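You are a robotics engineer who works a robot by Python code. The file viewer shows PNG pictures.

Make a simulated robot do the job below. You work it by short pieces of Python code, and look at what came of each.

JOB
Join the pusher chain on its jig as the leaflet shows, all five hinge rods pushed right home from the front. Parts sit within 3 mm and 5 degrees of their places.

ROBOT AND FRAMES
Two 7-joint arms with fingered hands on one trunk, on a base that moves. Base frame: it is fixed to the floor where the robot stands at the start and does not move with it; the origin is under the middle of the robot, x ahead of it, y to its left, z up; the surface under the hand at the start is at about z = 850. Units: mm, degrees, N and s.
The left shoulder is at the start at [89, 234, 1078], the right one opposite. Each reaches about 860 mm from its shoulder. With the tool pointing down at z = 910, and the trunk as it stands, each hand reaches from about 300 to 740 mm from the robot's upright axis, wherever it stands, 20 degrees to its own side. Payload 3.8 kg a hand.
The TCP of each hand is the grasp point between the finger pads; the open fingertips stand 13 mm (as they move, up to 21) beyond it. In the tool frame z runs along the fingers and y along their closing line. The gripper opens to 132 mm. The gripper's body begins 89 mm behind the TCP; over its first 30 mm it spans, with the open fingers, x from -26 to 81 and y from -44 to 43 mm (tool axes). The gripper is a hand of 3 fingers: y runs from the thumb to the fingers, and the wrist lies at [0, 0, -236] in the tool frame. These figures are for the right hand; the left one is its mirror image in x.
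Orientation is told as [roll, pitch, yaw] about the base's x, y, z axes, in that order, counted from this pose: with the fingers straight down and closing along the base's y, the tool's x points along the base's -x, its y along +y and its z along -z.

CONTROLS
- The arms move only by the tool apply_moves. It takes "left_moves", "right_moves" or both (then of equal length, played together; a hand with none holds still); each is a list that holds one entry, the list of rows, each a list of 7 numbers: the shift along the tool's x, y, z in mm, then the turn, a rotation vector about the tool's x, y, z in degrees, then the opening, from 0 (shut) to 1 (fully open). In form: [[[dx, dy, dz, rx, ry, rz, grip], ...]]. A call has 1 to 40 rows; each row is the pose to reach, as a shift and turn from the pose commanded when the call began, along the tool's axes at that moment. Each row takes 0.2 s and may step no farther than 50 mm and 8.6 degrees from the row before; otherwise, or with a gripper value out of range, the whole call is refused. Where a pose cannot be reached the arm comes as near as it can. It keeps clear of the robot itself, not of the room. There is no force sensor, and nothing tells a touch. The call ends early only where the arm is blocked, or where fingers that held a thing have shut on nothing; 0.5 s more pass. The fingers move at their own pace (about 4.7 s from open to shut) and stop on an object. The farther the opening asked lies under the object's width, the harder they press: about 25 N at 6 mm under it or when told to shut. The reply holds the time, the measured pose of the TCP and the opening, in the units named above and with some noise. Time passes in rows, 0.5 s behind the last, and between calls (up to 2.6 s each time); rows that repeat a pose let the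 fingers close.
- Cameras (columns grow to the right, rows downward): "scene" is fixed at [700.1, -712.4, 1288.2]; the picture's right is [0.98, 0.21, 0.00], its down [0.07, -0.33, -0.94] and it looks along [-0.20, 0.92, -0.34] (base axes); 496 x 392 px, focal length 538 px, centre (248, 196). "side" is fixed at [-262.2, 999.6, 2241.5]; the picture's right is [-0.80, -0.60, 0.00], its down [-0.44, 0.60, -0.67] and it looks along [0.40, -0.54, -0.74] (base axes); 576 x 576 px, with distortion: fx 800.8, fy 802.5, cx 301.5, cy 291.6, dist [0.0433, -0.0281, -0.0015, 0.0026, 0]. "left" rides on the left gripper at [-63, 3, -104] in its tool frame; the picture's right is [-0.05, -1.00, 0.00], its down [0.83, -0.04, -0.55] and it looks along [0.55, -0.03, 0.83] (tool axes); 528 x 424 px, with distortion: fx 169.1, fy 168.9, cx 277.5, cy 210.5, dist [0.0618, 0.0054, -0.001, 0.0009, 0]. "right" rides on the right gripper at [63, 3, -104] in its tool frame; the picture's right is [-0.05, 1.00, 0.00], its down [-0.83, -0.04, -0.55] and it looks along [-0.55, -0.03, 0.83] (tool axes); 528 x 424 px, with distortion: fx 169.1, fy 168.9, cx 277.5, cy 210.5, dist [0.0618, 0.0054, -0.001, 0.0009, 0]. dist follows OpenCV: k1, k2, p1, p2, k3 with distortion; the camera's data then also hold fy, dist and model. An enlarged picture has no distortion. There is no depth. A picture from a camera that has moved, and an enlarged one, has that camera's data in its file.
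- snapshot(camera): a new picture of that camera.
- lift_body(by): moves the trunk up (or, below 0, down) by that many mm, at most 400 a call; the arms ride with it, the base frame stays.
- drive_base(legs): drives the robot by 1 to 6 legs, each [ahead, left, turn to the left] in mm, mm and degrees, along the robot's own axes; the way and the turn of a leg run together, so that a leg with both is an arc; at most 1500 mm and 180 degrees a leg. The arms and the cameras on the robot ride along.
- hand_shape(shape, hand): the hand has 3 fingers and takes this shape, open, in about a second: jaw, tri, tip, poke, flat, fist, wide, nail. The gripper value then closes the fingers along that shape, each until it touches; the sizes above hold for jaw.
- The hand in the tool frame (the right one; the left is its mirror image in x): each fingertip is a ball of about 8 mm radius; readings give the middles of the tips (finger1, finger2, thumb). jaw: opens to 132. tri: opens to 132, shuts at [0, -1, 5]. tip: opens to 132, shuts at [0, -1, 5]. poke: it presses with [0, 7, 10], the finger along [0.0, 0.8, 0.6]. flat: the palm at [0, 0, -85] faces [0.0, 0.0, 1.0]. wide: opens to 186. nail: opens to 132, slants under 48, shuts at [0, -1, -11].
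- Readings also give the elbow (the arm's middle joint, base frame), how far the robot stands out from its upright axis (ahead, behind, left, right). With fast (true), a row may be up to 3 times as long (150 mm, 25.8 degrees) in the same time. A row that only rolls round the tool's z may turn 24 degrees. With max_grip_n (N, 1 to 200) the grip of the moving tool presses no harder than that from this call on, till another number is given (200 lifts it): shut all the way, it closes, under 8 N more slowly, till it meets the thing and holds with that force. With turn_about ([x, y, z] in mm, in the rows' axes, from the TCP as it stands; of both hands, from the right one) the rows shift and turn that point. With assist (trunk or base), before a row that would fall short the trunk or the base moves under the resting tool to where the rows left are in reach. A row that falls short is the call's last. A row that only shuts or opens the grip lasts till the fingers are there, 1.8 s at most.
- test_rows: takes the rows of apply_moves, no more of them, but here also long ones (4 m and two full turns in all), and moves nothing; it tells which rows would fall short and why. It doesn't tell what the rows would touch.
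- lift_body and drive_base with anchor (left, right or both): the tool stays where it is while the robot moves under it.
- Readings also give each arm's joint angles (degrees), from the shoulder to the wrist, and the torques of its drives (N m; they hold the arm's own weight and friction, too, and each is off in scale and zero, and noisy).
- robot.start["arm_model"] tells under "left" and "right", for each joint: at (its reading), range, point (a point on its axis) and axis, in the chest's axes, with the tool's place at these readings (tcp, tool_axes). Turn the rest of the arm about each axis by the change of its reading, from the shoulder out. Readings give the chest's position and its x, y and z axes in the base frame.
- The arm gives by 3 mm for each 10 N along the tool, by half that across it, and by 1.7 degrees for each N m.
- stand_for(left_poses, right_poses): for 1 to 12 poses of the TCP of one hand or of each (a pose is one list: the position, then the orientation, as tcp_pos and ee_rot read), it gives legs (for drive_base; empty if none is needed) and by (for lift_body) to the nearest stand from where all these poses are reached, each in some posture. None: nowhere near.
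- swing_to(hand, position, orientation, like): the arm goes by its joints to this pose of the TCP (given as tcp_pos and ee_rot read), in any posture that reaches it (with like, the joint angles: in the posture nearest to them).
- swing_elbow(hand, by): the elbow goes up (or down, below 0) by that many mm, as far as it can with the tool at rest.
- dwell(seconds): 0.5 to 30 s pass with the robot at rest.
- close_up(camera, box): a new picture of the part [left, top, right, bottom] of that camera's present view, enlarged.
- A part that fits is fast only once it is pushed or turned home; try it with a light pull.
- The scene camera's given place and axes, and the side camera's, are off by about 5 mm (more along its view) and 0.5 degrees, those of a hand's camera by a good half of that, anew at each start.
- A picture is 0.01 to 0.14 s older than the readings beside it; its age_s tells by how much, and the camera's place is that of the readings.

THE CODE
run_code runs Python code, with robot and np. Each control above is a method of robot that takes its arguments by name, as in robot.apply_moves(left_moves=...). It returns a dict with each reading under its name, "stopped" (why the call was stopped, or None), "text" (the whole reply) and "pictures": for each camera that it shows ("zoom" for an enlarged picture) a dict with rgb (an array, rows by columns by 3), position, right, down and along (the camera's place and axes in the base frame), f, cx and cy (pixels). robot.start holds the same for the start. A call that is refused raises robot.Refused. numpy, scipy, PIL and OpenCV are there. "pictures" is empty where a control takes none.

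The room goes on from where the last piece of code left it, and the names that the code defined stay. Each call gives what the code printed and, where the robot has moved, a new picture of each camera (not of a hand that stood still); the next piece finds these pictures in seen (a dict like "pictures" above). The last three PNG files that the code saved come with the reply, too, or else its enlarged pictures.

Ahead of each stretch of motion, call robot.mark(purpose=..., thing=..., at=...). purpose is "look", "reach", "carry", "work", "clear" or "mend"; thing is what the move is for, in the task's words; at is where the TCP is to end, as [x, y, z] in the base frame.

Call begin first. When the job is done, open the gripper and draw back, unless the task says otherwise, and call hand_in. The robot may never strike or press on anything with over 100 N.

Request:
begin()

```text
The code runs in /workdir/runs/start0.
time: 0.0
left_tcp_pos: [429.4, 317.3, 1080.0]
left_ee_rot: [-0.1, 0.0, 0.0]
left_opening: 131.9
left_shape: jaw
left_fingertips: [[-12.7, 73.9, 4.8], [12.8, 73.1, 5.0], [-0.9, -75.2, 4.0]]
left_joint angles: [121.2, 91.4, -56.2, 105.2, -64.4, 115.2, -40.0]
left_joint torques: [9.1, 2.84, 3.95, -1.59, 0.0, -0.02, -0.04]
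left_elbow: [236.8, 501.4, 1178.4]
right_tcp_pos: [301.3, -34.8, 1155.4]
right_ee_rot: [-0.1, 0.0, 0.0]
right_opening: 132.1
right_shape: jaw
right_fingertips: [[12.3, 74.7, 4.5], [-12.1, 73.9, 6.5], [0.7, -75.0, 4.3]]
right_joint angles: [141.5, 45.7, -47.5, 105.0, 130.5, -115.2, 17.8]
right_joint torques: [16.27, 3.39, 6.94, -1.81, 0.12, 0.09, 0.07]
right_elbow: [359.5, -288.8, 1249.3]
trunk travel left (down, up): [-369.0, 112.0]
robot x, y, heading: [-2.1, -0.5, -0.1]
stands out: [517.0, 280.0, 570.0, 356.0]
chest position: [43.2, -1.0, 1068.4]
chest axes: [[0.8884, 0.0, -0.4591], [0.0, 1.0, 0.0], [0.4591, 0.0, 0.8884]]
at 0 s; pictures: scene, right, left, side
```

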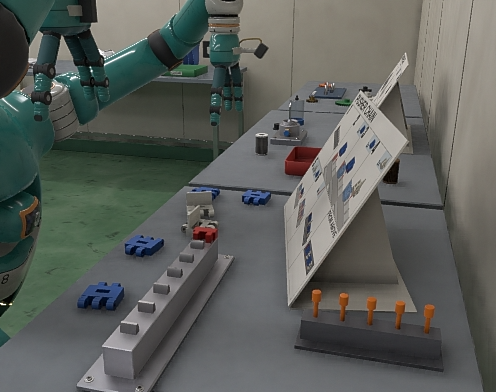

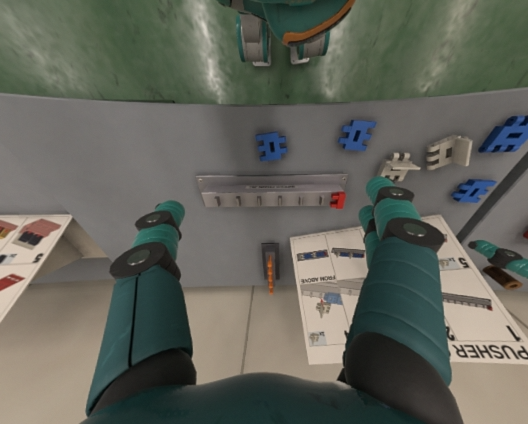

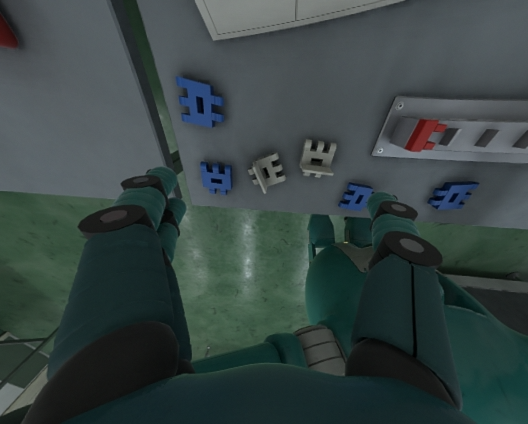

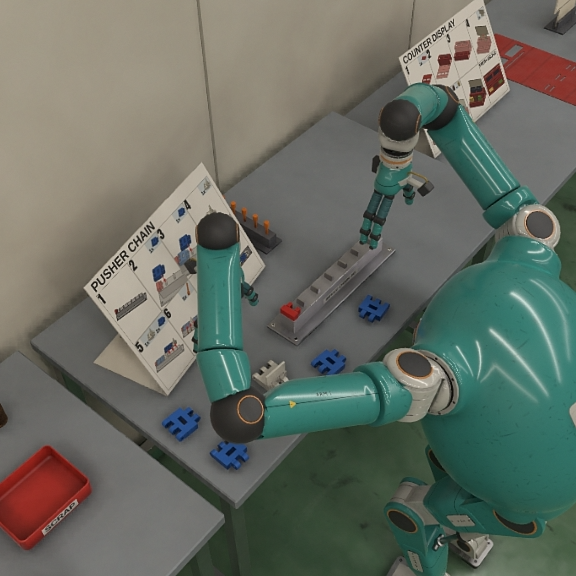

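```python
from PIL import Image
import cv2
def save(p,name):
    Image.fromarray(np.asarray(p['rgb']).astype('uint8')).save(name)
def cu(cam,box,name,rot=0):
    r=robot.close_up(camera=cam,box=box)
    p=r['pictures']['zoom']
    im=Image.fromarray(np.asarray(p['rgb']).astype('uint8'))
    if rot: im=im.rotate(rot,expand=True)
    im.save(name)
    return p
print(robot.start.keys())
print(robot.start['arm_model'])
p=cu('side',[75,150,275,400],'a.png')
print({k:(v if k!='rgb' else v.shape) for k,v in p.items()})
p=cu('right',[280,200,528,380],'b.png',180)
p=cu('scene',[270,80,420,320],'c.png')
```

```text
dict_keys(['stopped', 'text', 'time', 'left_tcp_pos', 'left_ee_rot', 'left_opening', 'left_shape', 'left_fingertips', 'left_joint angles', 'left_joint torques', 'left_elbow', 'right_tcp_pos', 'right_ee_rot', 'right_opening', 'right_shape', 'right_fingertips', 'right_joint angles', 'right_joint torques', 'right_elbow', 'trunk travel left (down, up)', 'robot x, y, heading', 'stands out', 'chest position', 'chest axes', 'pictures', 'arm_model'])
{'left': {'at': [121.21, 91.38, -56.22, 105.19, -64.39, 115.16, -40.02], 'range': [[-66.0, 170.0], [-23.0, 147.0], [-147.0, 147.0], [2.0, 144.0], [-164.0, 164.0], [-115.0, 115.0], [-172.0, 172.0]], 'point': [[20.0, 173.9, 0.0], [37.4, 233.8, 29.6], [60.0, 318.6, 70.1], [124.3, 502.5, 187.9], [164.6, 457.9, 267.5], [229.5, 317.7, 398.2], [254.8, 317.6, 349.4]], 'axis': [[0.0, -0.9553, -0.2955], [-0.5182, -0.2527, 0.817], [-0.233, -0.8775, -0.4192], [0.8882, -0.0165, -0.4591], [-0.321, 0.6925, -0.646], [0.6803, 0.6432, 0.3515], [-0.4599, 0.0012, 0.888]], 'slides': [False, False, False, False, False, False, False], 'tcp': [338.2, 317.4, 188.3], 'tool_axes': [[-0.888, -0.0001, -0.4599], [0.0005, 1.0, -0.0012], [0.4599, -0.0012, -0.888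]]}, 'right': {'at': [141.48, 45.73, -47.49, 104.98, 130.5, -115.17, 17.76], 'range': [[-66.0, 170.0], [-23.0, 147.0], [-147.0, 147.0], [2.0, 144.0], [-164.0, 164.0], [-115.0, 115.0], [-172.0, 172.0]], 'point': [[20.0, -173.9, 0.0], [32.7, -232.2, 34.7], [85.6, -256.7, 111.9], [199.9, -289.5, 306.0], [171.3, -208.3, 356.3], [82.2, -33.9, 407.3], [107.4, -33.9, 358.4]], 'axis': [[0.0, -0.9553, 0.2955], [0.7824, -0.184, -0.595], [0.5471, -0.2534, 0.7978], [-0.7778, -0.5061, 0.3727], [-0.4403, 0.8619, 0.2516], [0.8462, 0.3046, 0.4372], [0.4589, 0.0004, -0.8885]], 'slides': [False, False, False, False, False, False, False], 'tcp': [190.6, -33.8, 197.3], 'tool_axes': [[-0.8885, 0.0005, -0.4589], [0.0003, 1.0, 0.0006], [0.4589, 0.0004, -0.8885]]}}
{'position': array([-262.2,  999.6, 2241.5]), 'right': array([-0.8023, -0.5969,  0.    ]), 'down': array([-0.4444,  0.5974, -0.6675]), 'along': array([ 0.3985, -0.5356, -0.7446]), 'f': 1850.7, 'cx': 580.0, 'cy': 325.8, 'age_s': 0.119, 'rgb': (576, 576, 3)}
at 0 s; pictures: a.png, b.png, c.png
```

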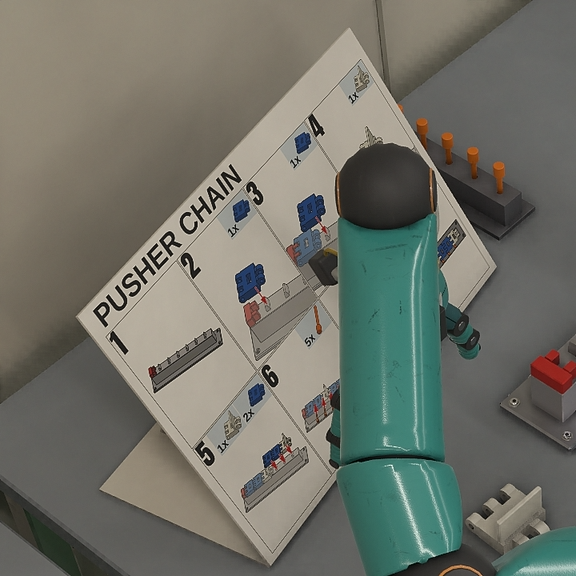

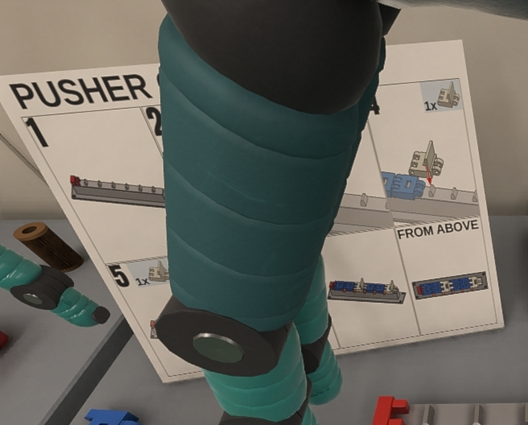

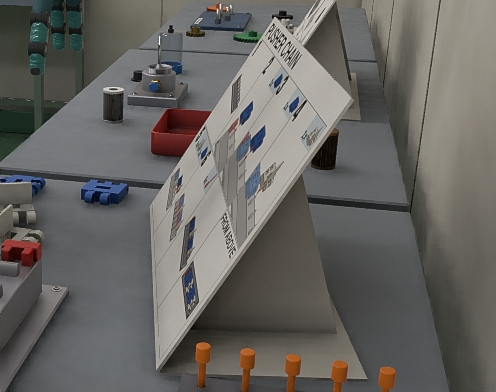

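```python
def cus(cam,boxes,name,rot=0,scale=1.0,cols=2):
    ims=[];ps=[]
    for b in boxes:
        p=robot.close_up(camera=cam,box=b)['pictures']['zoom']
        im=Image.fromarray(np.asarray(p['rgb']).astype('uint8'))
        if rot: im=im.rotate(rot,expand=True)
        if scale!=1: im=im.resize((int(im.width*scale),int(im.height*scale)),Image.LANCZOS)
        ims.append(im);ps.append(p)
    w,h=ims[0].size
    cols=min(cols,len(ims))
    rows=(len(ims)+cols-1)//cols
    M=Image.new('RGB',(w*cols,h*rows))
    for i,im in enumerate(ims): M.paste(im,((i%cols)*w,(i//cols)*h))
    M.save(name)
    return ps
cus('right',[[292,240,336,275]],'a.png',180,2)
cus('right',[[325,238,372,272]],'b.png',180,2)
cus('right',[[295,275,360,350]],'c.png',180,2);
```

```text
at 0 s; pictures: a.png, b.png, c.png
```

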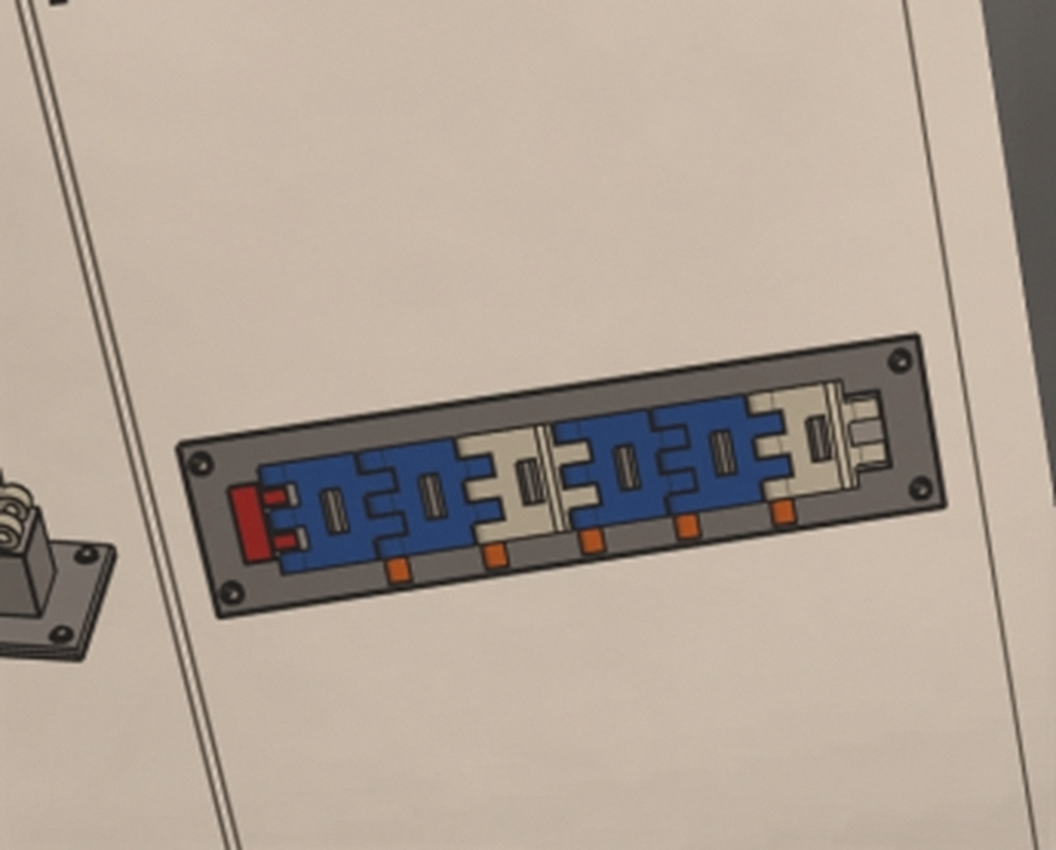

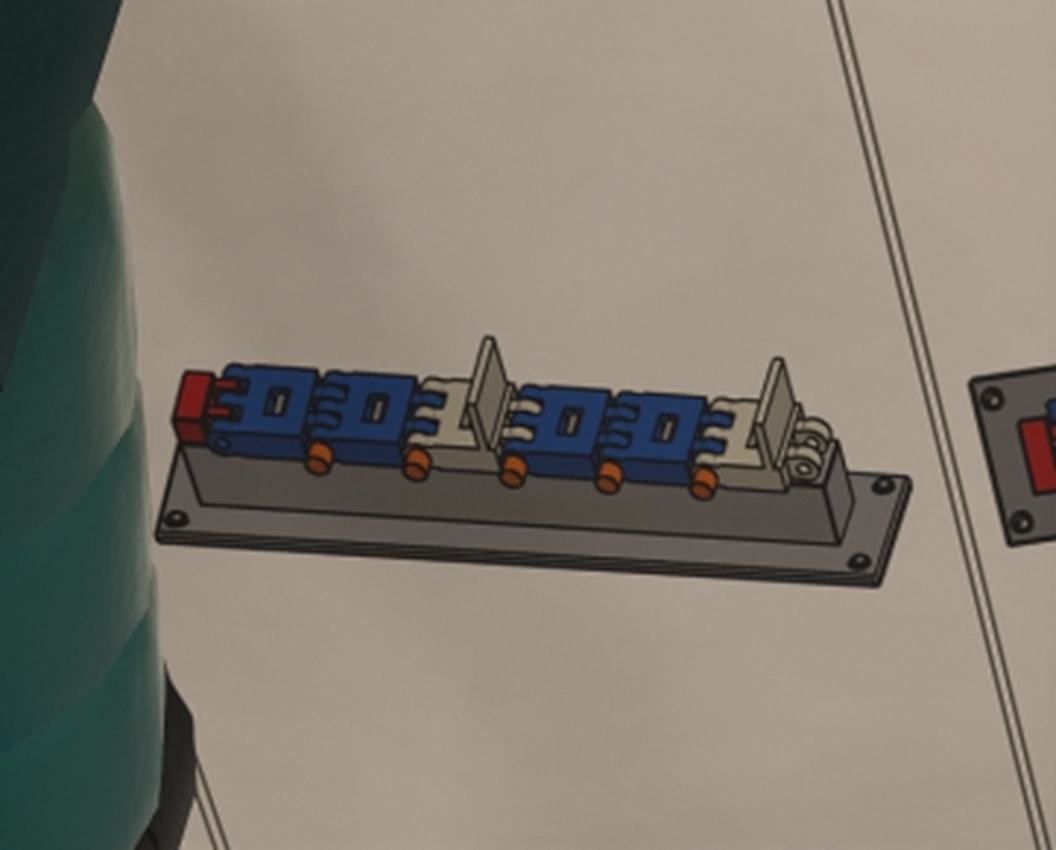

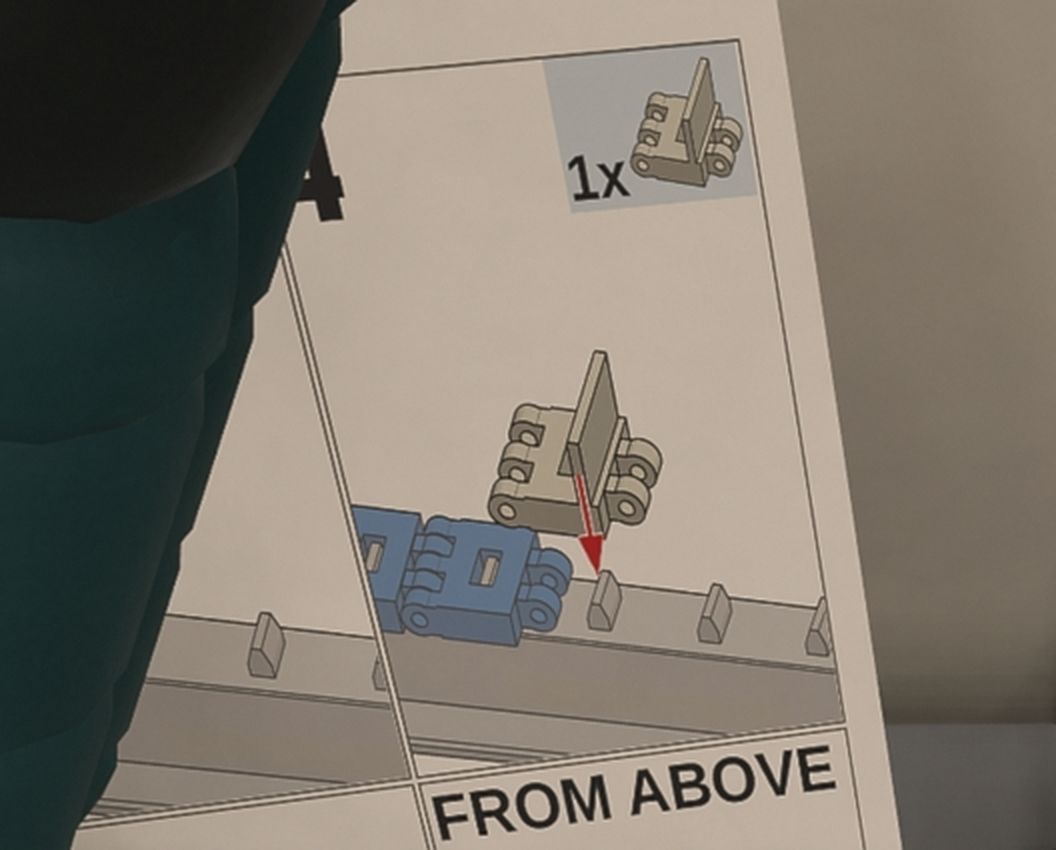

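```python
cus('side',[[130,230,210,320]],'a.png',0,1.7)
cus('side',[[125,300,205,390]],'b.png',0,1.7)
cus('side',[[95,260,175,340]],'c.png',0,1.7);
```

```text
at 0 s; pictures: a.png, b.png, c.png
```

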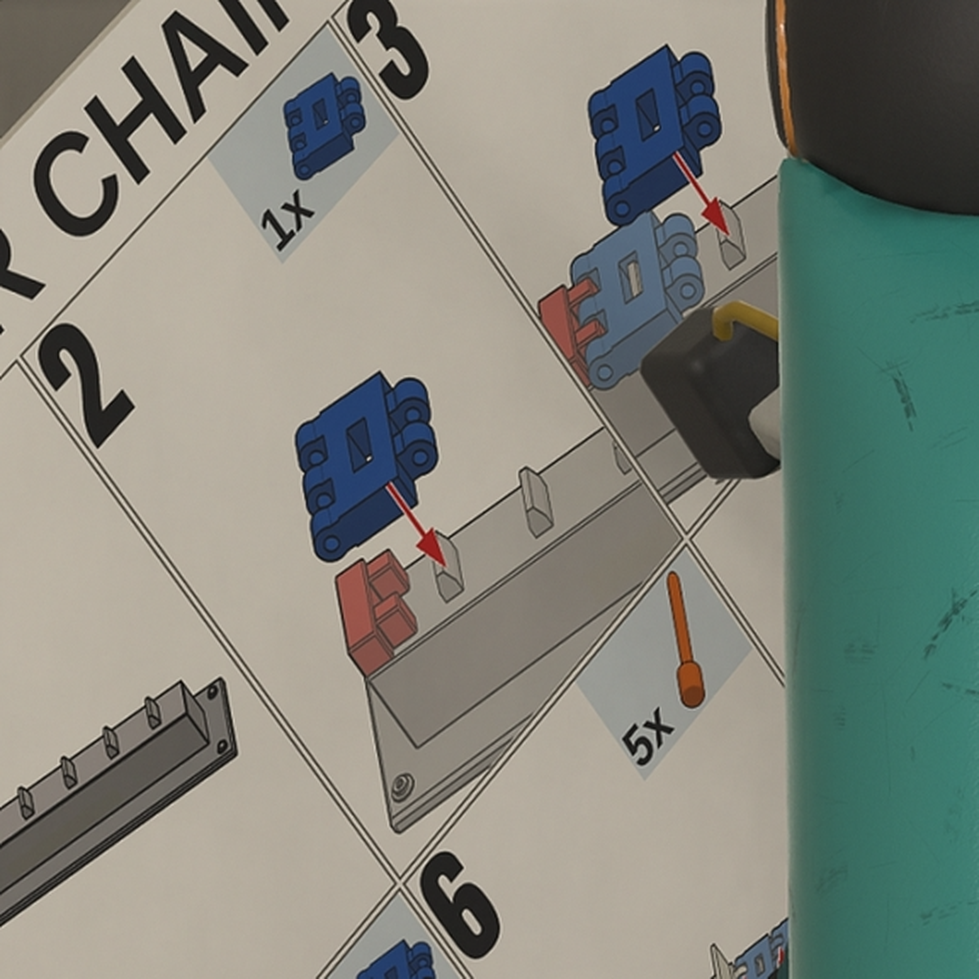

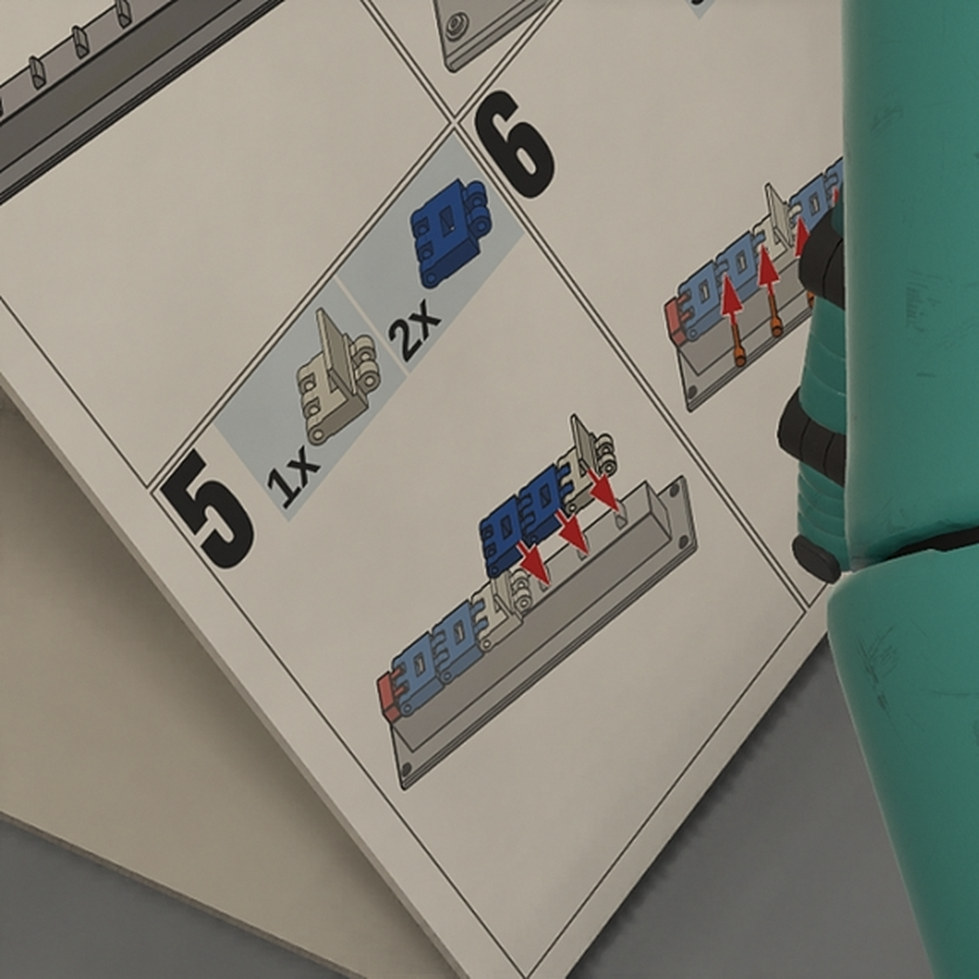

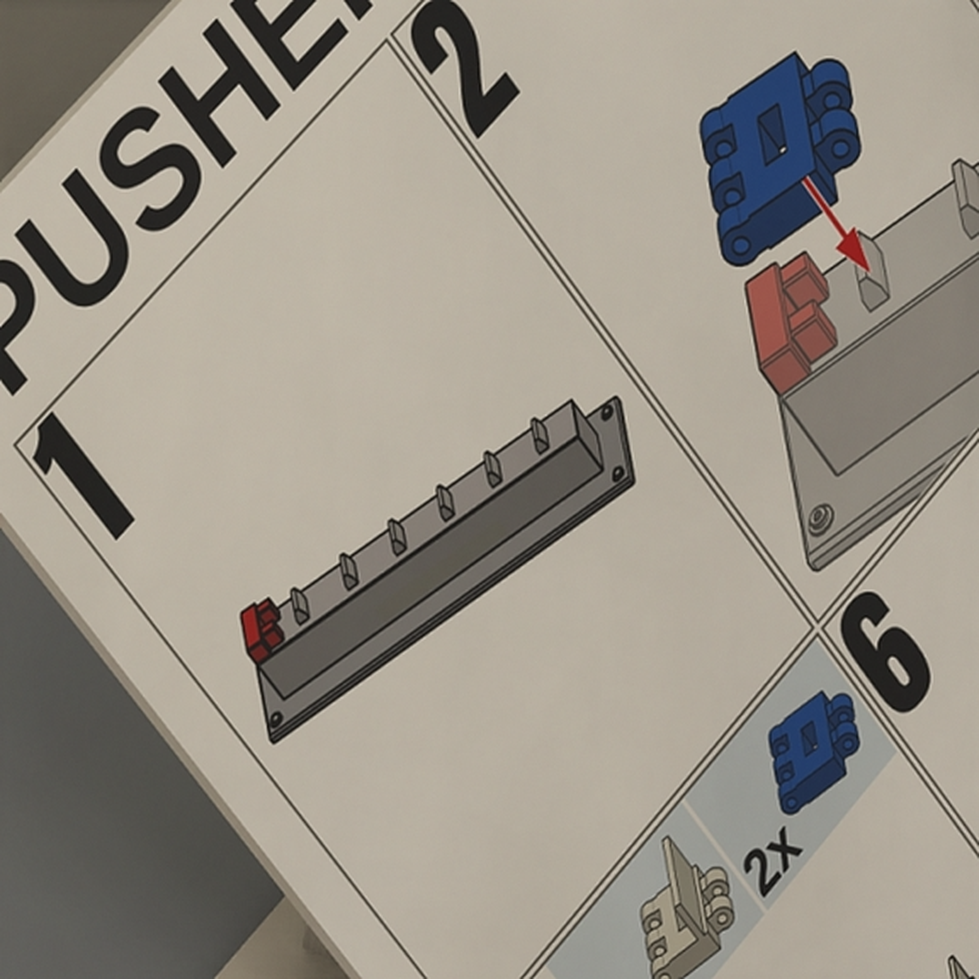

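```python
P={}
P['L1']=cus('left',[[165,65,245,135]],'a.png',0,2)[0]
P['L2']=cus('left',[[190,135,290,205]],'b.png',0,2)[0]
P['L3']=cus('left',[[285,130,385,215]],'c.png',0,2)[0]
```

```text
at 0 s; pictures: a.png, b.png, c.png
```

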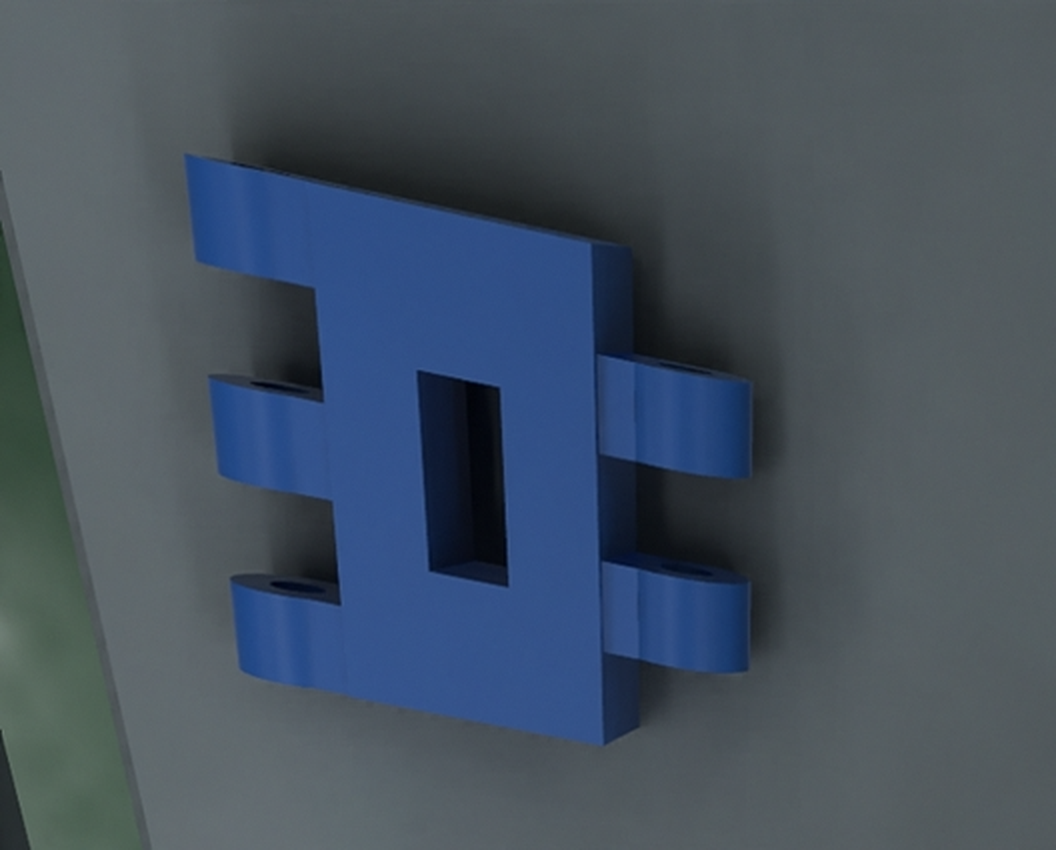

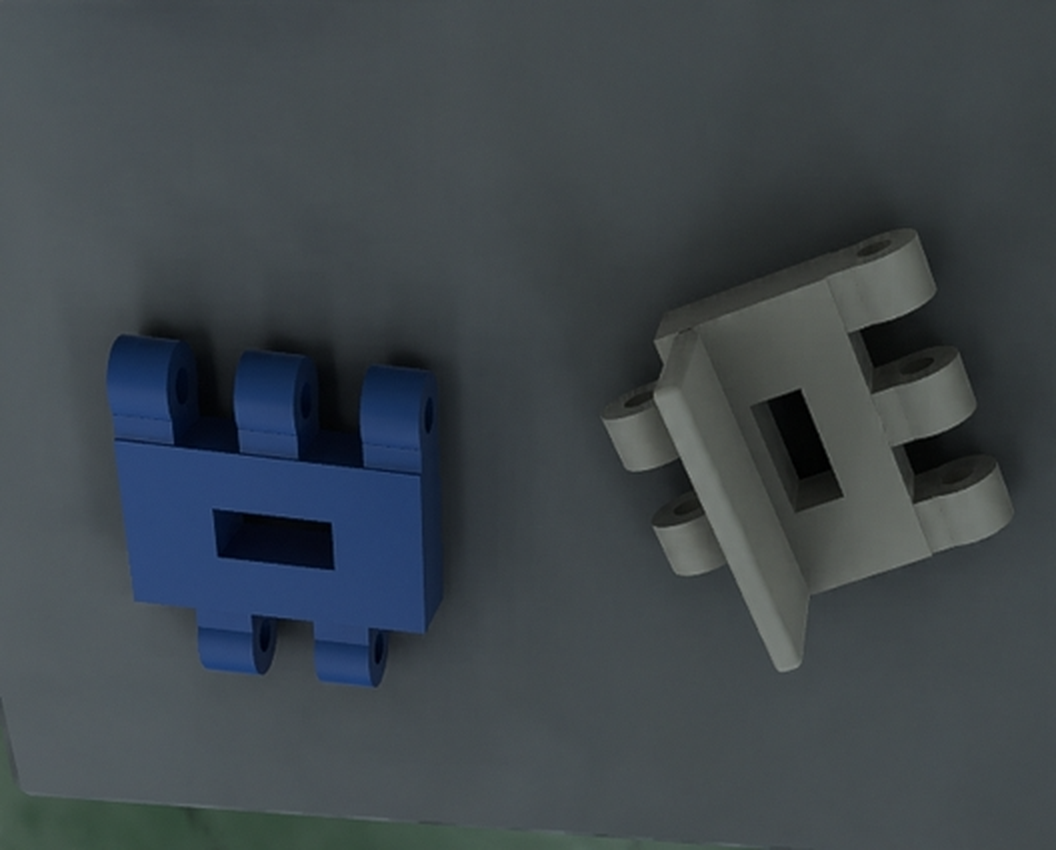

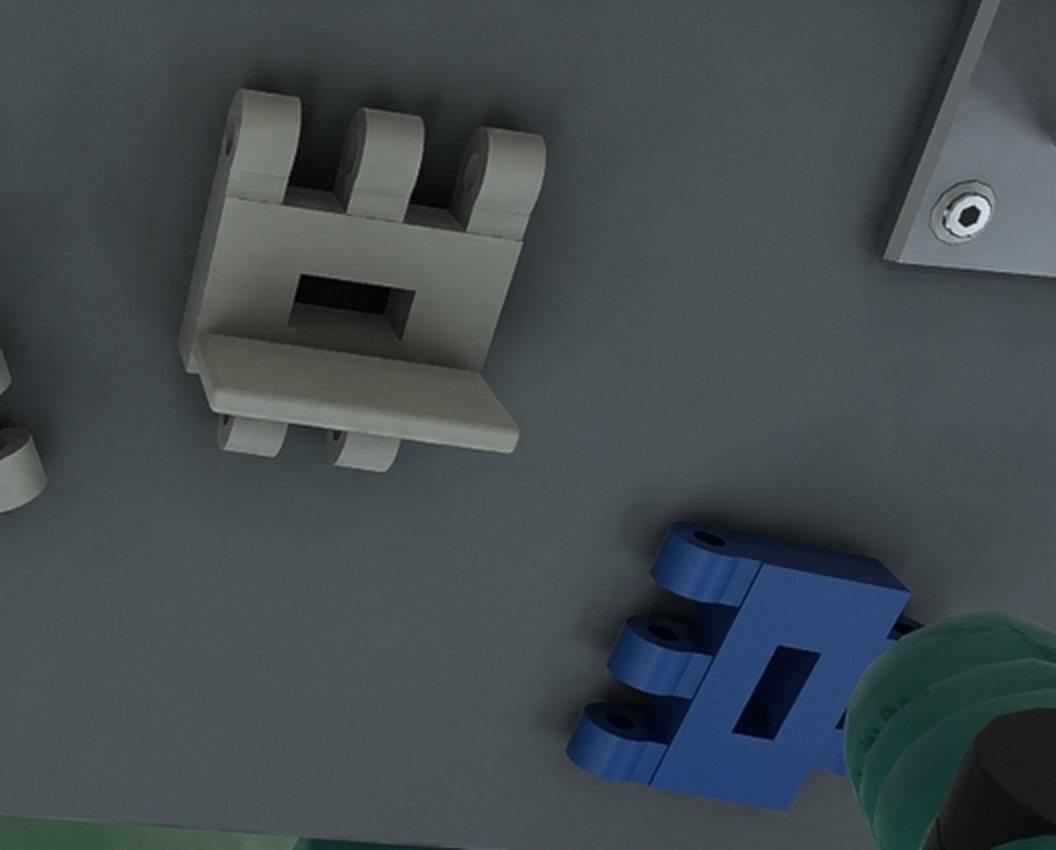

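```python
P['R1']=cus('right',[[190,120,300,215]],'a.png',0,2)[0]
P['R2']=cus('right',[[275,115,385,215]],'b.png',0,2)[0]
P['R3']=cus('right',[[240,235,305,300]],'c.png',0,2)[0]
```

```text
at 0 s; pictures: a.png, b.png, c.png
```

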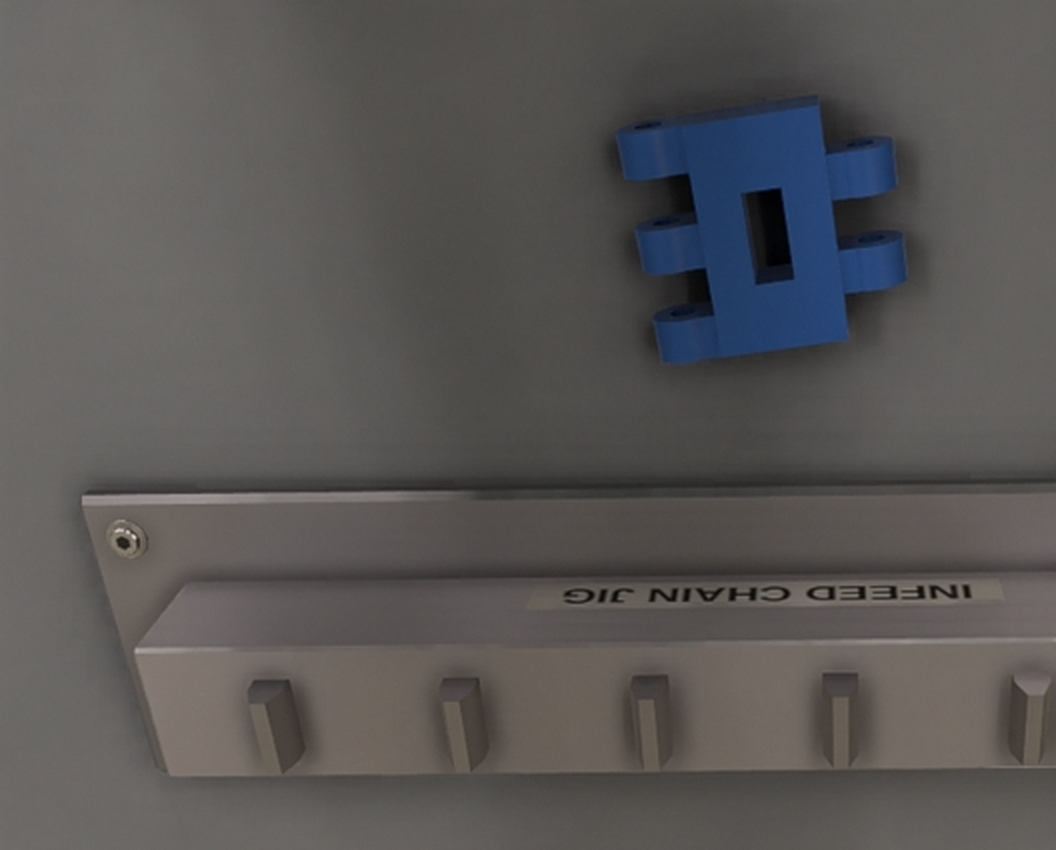

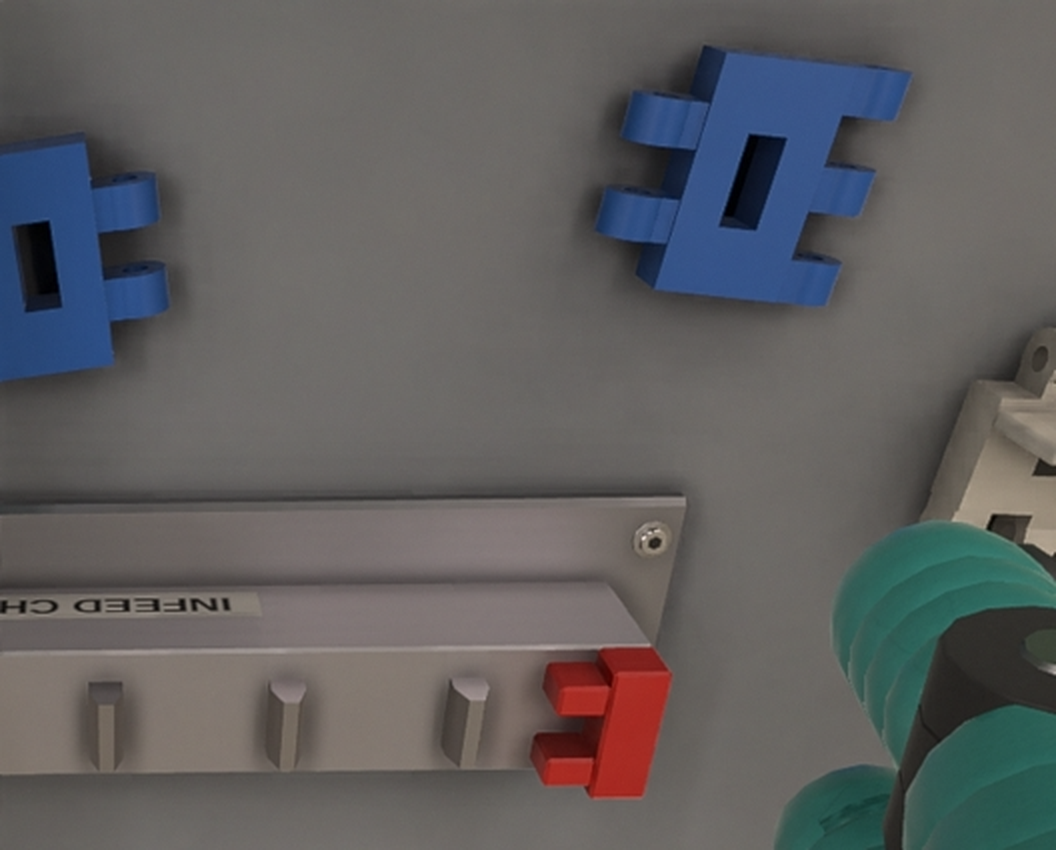

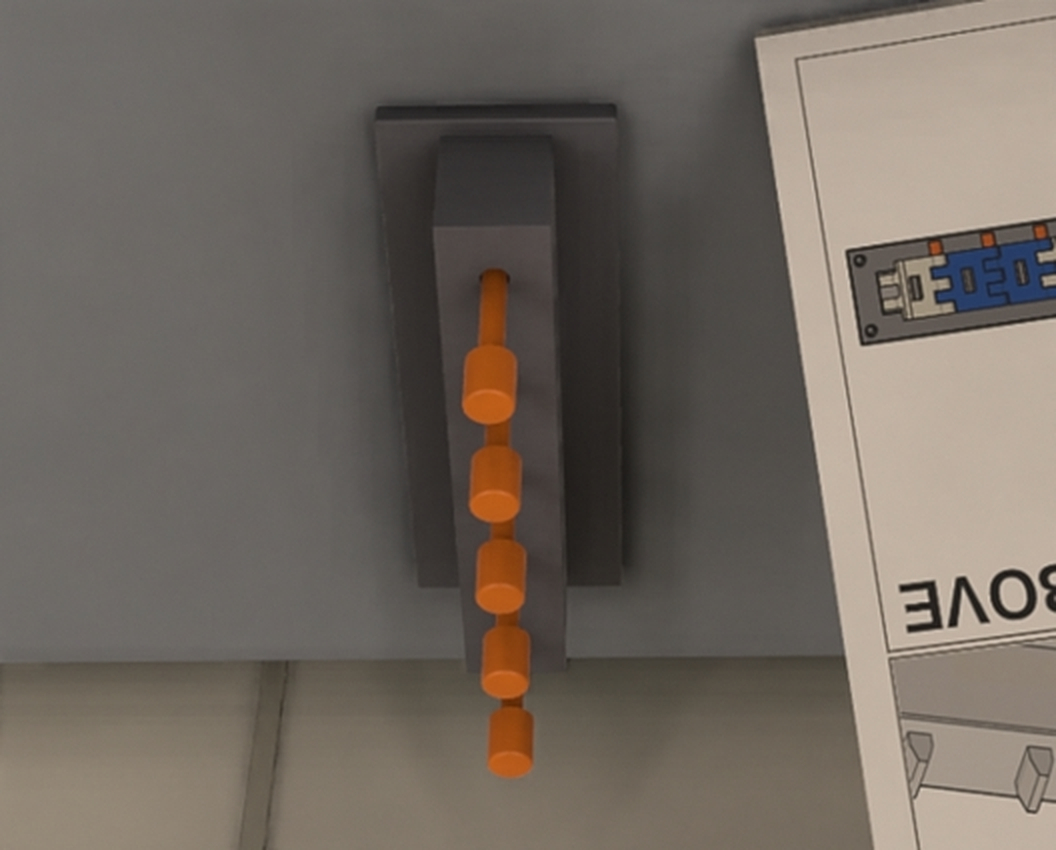

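```python
P['S1']=cus('scene',[[70,270,200,392]],'a.png',0,2)[0]
P['S2']=cus('scene',[[150,180,280,290]],'b.png',0,2)[0]
P['S3']=cus('scene',[[290,270,450,380]],'c.png',0,2)[0]
```

```text
at 0 s; pictures: a.png, b.png, c.png
```

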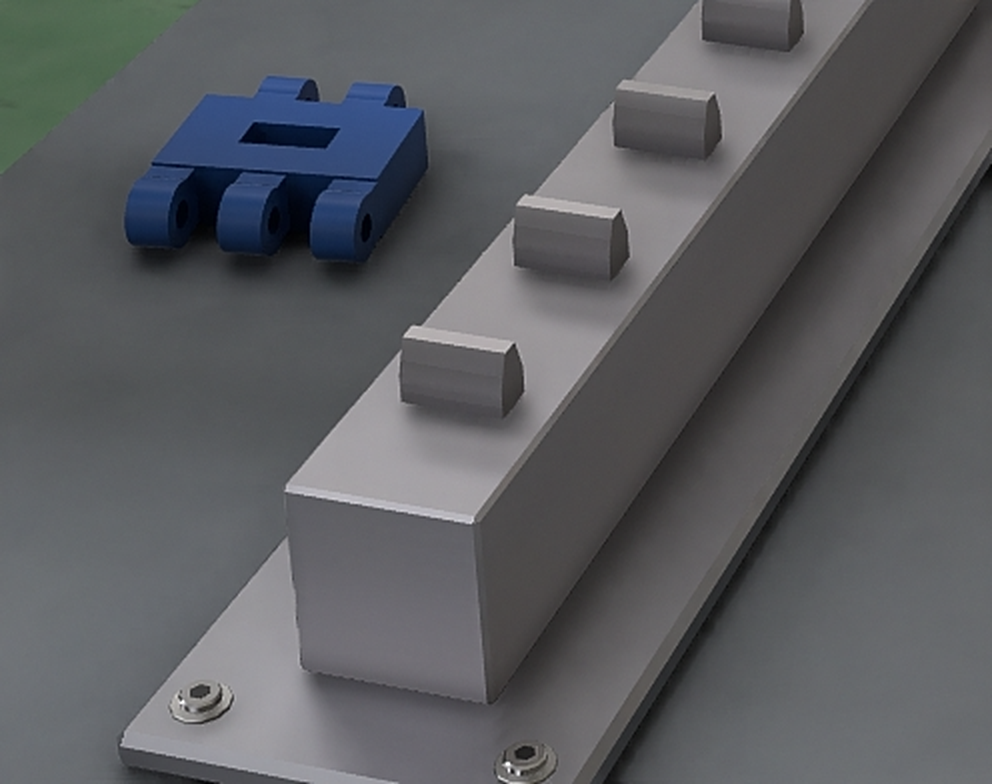

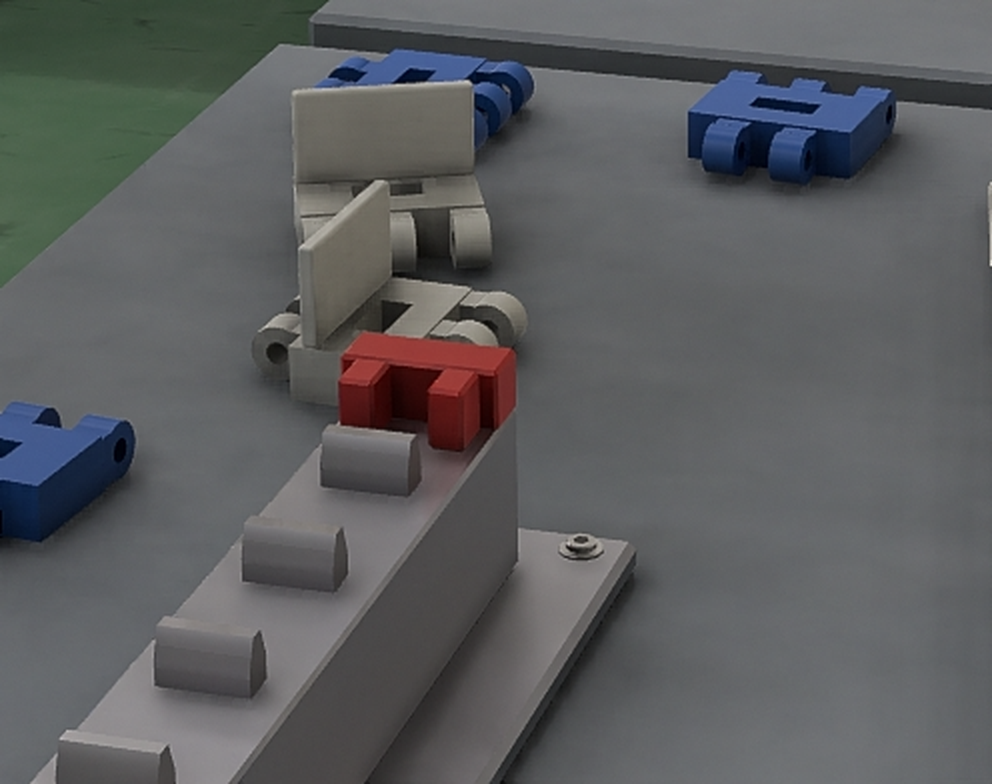

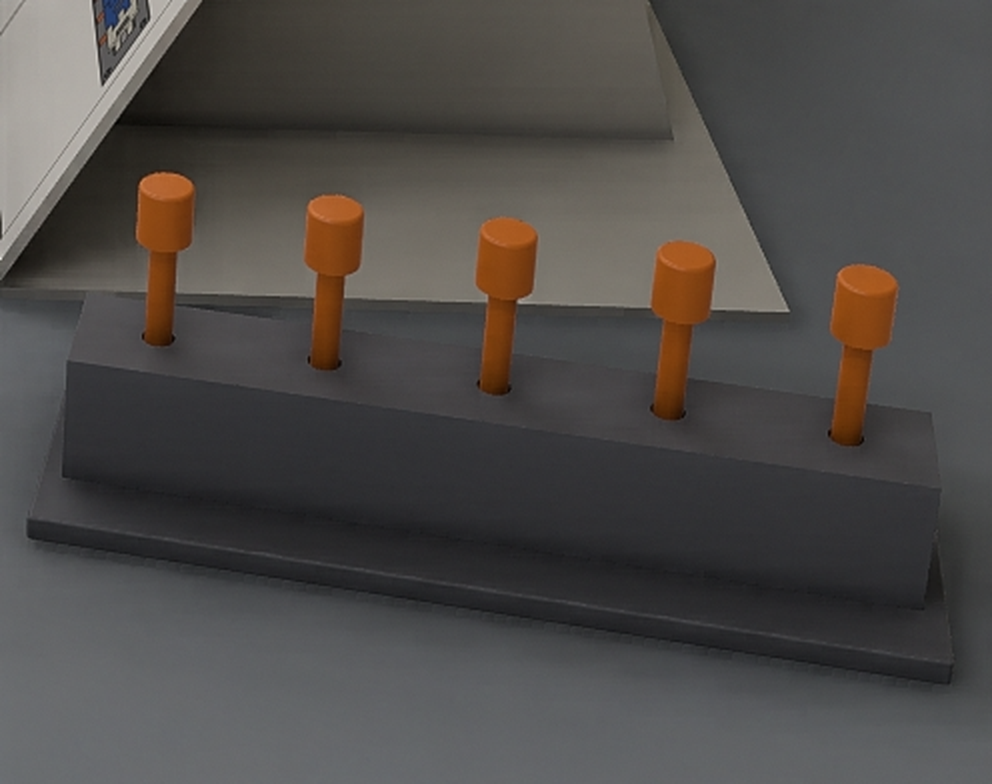

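```python
from scipy.spatial.transform import Rotation as Rot
from scipy.optimize import least_squares
np.set_printoptions(precision=2,suppress=True,linewidth=160)
def ray(p,u,v,s=2):
    d=np.array(p['along'])+np.array(p['right'])*(u/s-p['cx'])/p['f']+np.array(p['down'])*(v/s-p['cy'])/p['f']
    return np.array(p['position'],float),d/np.linalg.norm(d)
def onz(p,u,v,z,s=2):
    o,d=ray(p,u,v,s); return o+d*(z-o[2])/d[2]
def tri(obs):
    A=np.zeros((3,3));b=np.zeros(3);rs=[]
    for ob in obs:
        o,d=ray(*ob);M=np.eye(3)-np.outer(d,d);A+=M;b+=M@o;rs.append((o,M))
    x=np.linalg.solve(A,b)
    return x,[round(float(np.linalg.norm(M@(x-o))),2) for o,M in rs]
def proj(p,X,s=2):
    X=np.asarray(X,float)-p['position'];z=X@p['along']
    return np.stack([(X@p['right']/z*p['f']+p['cx'])*s,(X@p['down']/z*p['f']+p['cy'])*s],-1)
for k,p in P.items(): print(k,{a:b for a,b in p.items() if a!='rgb'})
print('screw FL',tri([(P['L3'],968,216),(P['R2'],653,541)]))
print('screw FR',tri([(P['S1'],201,690),(P['R1'],123,541)]))
print('jig top FR corner',tri([(P['S1'],287,488),(P['R1'],136,652)]))
print('red top corner',tri([(P['S2'],514,350),(P['R2'],642,797)]))
print('link A slot',tri([(P['S1'],238,141),(P['R1'],742,193)]),tri([(P['S1'],340,127),(P['R1'],795,279)]))
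print('link B slot',tri([(P['L3'],778,646),(P['R2'],756,229)]),tri([(P['L3'],774,739),(P['R2'],749,135)]))
for a,b in zip([(166,186),(335,209),(509,232),(685,255),(866,279)],[(488,406),(493,504),(500,597),(505,683),(510,763)]):
    print('rod',tri([(P['S3'],*a),(P['R3'],*b)]))
```

```text
L1 {'position': array([ 491.6,  322. , 1184.9]), 'right': array([ 0.05, -1.  ,  0.  ]), 'down': array([-0.83, -0.04,  0.56]), 'along': array([-0.55, -0.03, -0.83]), 'f': 1085.3, 'cx': 711.8, 'cy': 891.3, 'age_s': 0.108}
L2 {'position': array([ 491.6,  322. , 1184.9]), 'right': array([ 0.05, -1.  ,  0.  ]), 'down': array([-0.83, -0.04,  0.56]), 'along': array([-0.55, -0.03, -0.83]), 'f': 904.4, 'cx': 460.9, 'cy': 426.2, 'age_s': 0.108}
L3 {'position': array([ 491.6,  322. , 1184.9]), 'right': array([ 0.05, -1.  ,  0.  ]), 'down': array([-0.83, -0.04,  0.56]), 'along': array([-0.55, -0.03, -0.83]), 'f': 857.2, 'cx': -20.4, 'cy': 402.2, 'age_s': 0.108}
R1 {'position': array([ 240.5,  -30.8, 1259.1]), 'right': array([0.05, 1.  , 0.  ]), 'down': array([ 0.83, -0.04,  0.56]), 'along': array([ 0.55, -0.03, -0.83]), 'f': 770.7, 'cx': 409.1, 'cy': 404.4, 'age_s': 0.094}
R2 {'position': array([ 240.5,  -30.8, 1259.1]), 'right': array([0.05, 1.  , 0.  ]), 'down': array([ 0.83, -0.04,  0.56]), 'along': array([ 0.55, -0.03, -0.83]), 'f': 732.4, 'cx': 42.4, 'cy': 405.5, 'age_s': 0.094}
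R3 {'position': array([ 240.5,  -30.8, 1259.1]), 'right': array([0.05, 1.  , 0.  ]), 'down': array([ 0.83, -0.04,  0.56]), 'along': array([ 0.55, -0.03, -0.83]), 'f': 1126.6, 'cx': 297.1, 'cy': -163.0, 'age_s': 0.094}
S1 {'position': array([ 700.1, -712.4, 1288.2]), 'right': array([0.98, 0.21, 0.  ]), 'down': array([ 0.07, -0.33, -0.94]), 'along': array([-0.2 ,  0.92, -0.34]), 'f': 1730.3, 'cx': 611.1, 'cy': -237.8, 'age_s': 0.119}
S2 {'position': array([ 700.1, -712.4, 1288.2]), 'right': array([0.98, 0.21, 0.  ]), 'down': array([ 0.07, -0.33, -0.94]), 'along': array([-0.2 ,  0.92, -0.34]), 'f': 1919.0, 'cx': 365.6, 'cy': 57.0, 'age_s': 0.119}
S3 {'position': array([ 700.1, -712.4, 1288.2]), 'right': array([0.98, 0.21, 0.  ]), 'down': array([ 0.07, -0.33, -0.94]), 'along': array([-0.2 ,  0.92, -0.34]), 'f': 1669.4, 'cx': -130.2, 'cy': -203.9, 'age_s': 0.119}
screw FL (array([418.17, 127.61, 859.68]), [2.92, 2.92])
screw FR (array([ 402.97, -231.18,  866.06]), [1.58, 1.58])
jig top FR corner (array([ 417.76, -218.09,  903.79]), [1.82, 1.82])
red top corner (array([468.68, 110.97, 920.83]), [0.64, 0.64])
link A slot (array([319.97, -53.87, 872.49]), [1.55, 1.55]) (array([340.59, -42.47, 872.48]), [1.55, 1.55])
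link B slot (array([330.78, 137.87, 866.05]), [3.09, 3.09]) (array([308.35, 131.64, 866.34]), [3.12, 3.12])
rod (array([657.01, -76.86, 927.35]), [1.45, 1.45])
rod (array([692.76, -78.42, 927.  ]), [1.37, 1.37])
rod (array([728.85, -79.54, 926.79]), [1.54, 1.54])
rod (array([764.45, -80.97, 926.79]), [1.66, 1.66])
rod (array([800.2 , -82.32, 926.66]), [1.78, 1.78])
at 0 s; pictures: none, as the robot has not moved
```

```python
p=P['L1'];z=867
pts=dict(c1=(591,243),c2=(604,745),c3=(344,695),c4=(307,180),s1=(417,370),s2=(500,387),s3=(508,586),s4=(429,571),k1=(315,288),k2=(324,402),k3=(332,501),k4=(341,605))
Q={k:onz(p,*v,z) for k,v in pts.items()}
c=(Q['c1']+Q['c2']+Q['c3']+Q['c4'])/4
ex=Q['c1']-Q['c2'];ex/=np.linalg.norm(ex);ey=np.cross([0,0,1],ex)
print(c,ex)
for k in Q: print(k,np.array([(Q[k]-c)@ex,(Q[k]-c)@ey]))
for zz in (849,850,851,852): print(zz,onz(p,639,727,zz),Q['c2'])
for uv in [(186,155),(195,260),(209,377),(231,578),(751,381),(751,476),(749,582),(748,668)]:
    q=onz(p,*uv,859);print(uv,np.array([(q-c)@ex,(q-c)@ey]))
p=P['R1']
for uv in [(136,652),(1000,643),(170,775),(1000,768),(822,673),(858,673),(632,675),(668,675),(443,678),(478,678),(254,680),(289,680)]: print(uv,onz(p,*uv,901))
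for uv in [(833,696),(847,696),(834,768),(848,768)]: print(uv,onz(p,*uv,913))
cus('scene',[[190,30,280,135],[20,20,120,125]],'a.png',0,1.3)
cus('side',[[345,160,440,255]],'b.png',0,1.5)
cus('side',[[260,260,355,355]],'c.png',0,1.5);
```

```text
[469.89 440.97 867.  ] [ 0.99 -0.13  0.  ]
c1 [ 27.7  -16.56]
c2 [-27.83 -16.56]
c3 [-27.79  16.97]
c4 [27.93 16.16]
s1 [10.91  4.82]
s2 [10.92 -5.1 ]
s3 [-10.99  -4.94]
s4 [-11.06   4.92]
k1 [17.25 16.28]
k2 [ 5.45 16.36]
k3 [-5.27 16.4 ]
k4 [-17.04  16.37]
849 [439.88 428.76 849.  ] [440.2  428.02 867.  ]
850 [440.03 428.44 850.  ] [440.2  428.02 867.  ]
851 [440.18 428.13 851.  ] [440.2  428.02 867.  ]
852 [440.34 427.81 852.  ] [440.2  428.02 867.  ]
(186, 155) [27.62 33.51]
(195, 260) [17.07 33.8 ]
(209, 377) [ 4.84 33.64]
(231, 578) [-17.72  33.62]
(751, 381) [ 16.56 -33.47]
(751, 476) [  6.14 -33.56]
(749, 582) [ -6.06 -33.41]
(748, 668) [-16.38 -33.36]
(136, 652) [ 420.76 -218.64  901.  ]
(1000, 643) [429.82   6.97 901.  ]
(170, 775) [ 458.82 -220.61  901.  ]
(1000, 768) [468.39   7.5  901.  ]
(822, 673) [436.28 -39.8  901.  ]
(858, 673) [436.77 -30.32 901.  ]
(632, 675) [434.28 -89.93 901.  ]
(668, 675) [434.77 -80.44 901.  ]
(443, 678) [ 432.59 -139.92  901.  ]
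(478, 678) [ 433.07 -130.68  901.  ]
(254, 680) [ 430.6  -189.95  901.  ]
(289, 680) [ 431.07 -180.71  901.  ]
(833, 696) [436.58 -37.01 913.  ]
(847, 696) [436.77 -33.41 913.  ]
(834, 768) [458.47 -37.76 913.  ]
(848, 768) [458.66 -34.05 913.  ]
at 0 s; pictures: a.png, b.png, c.png
```

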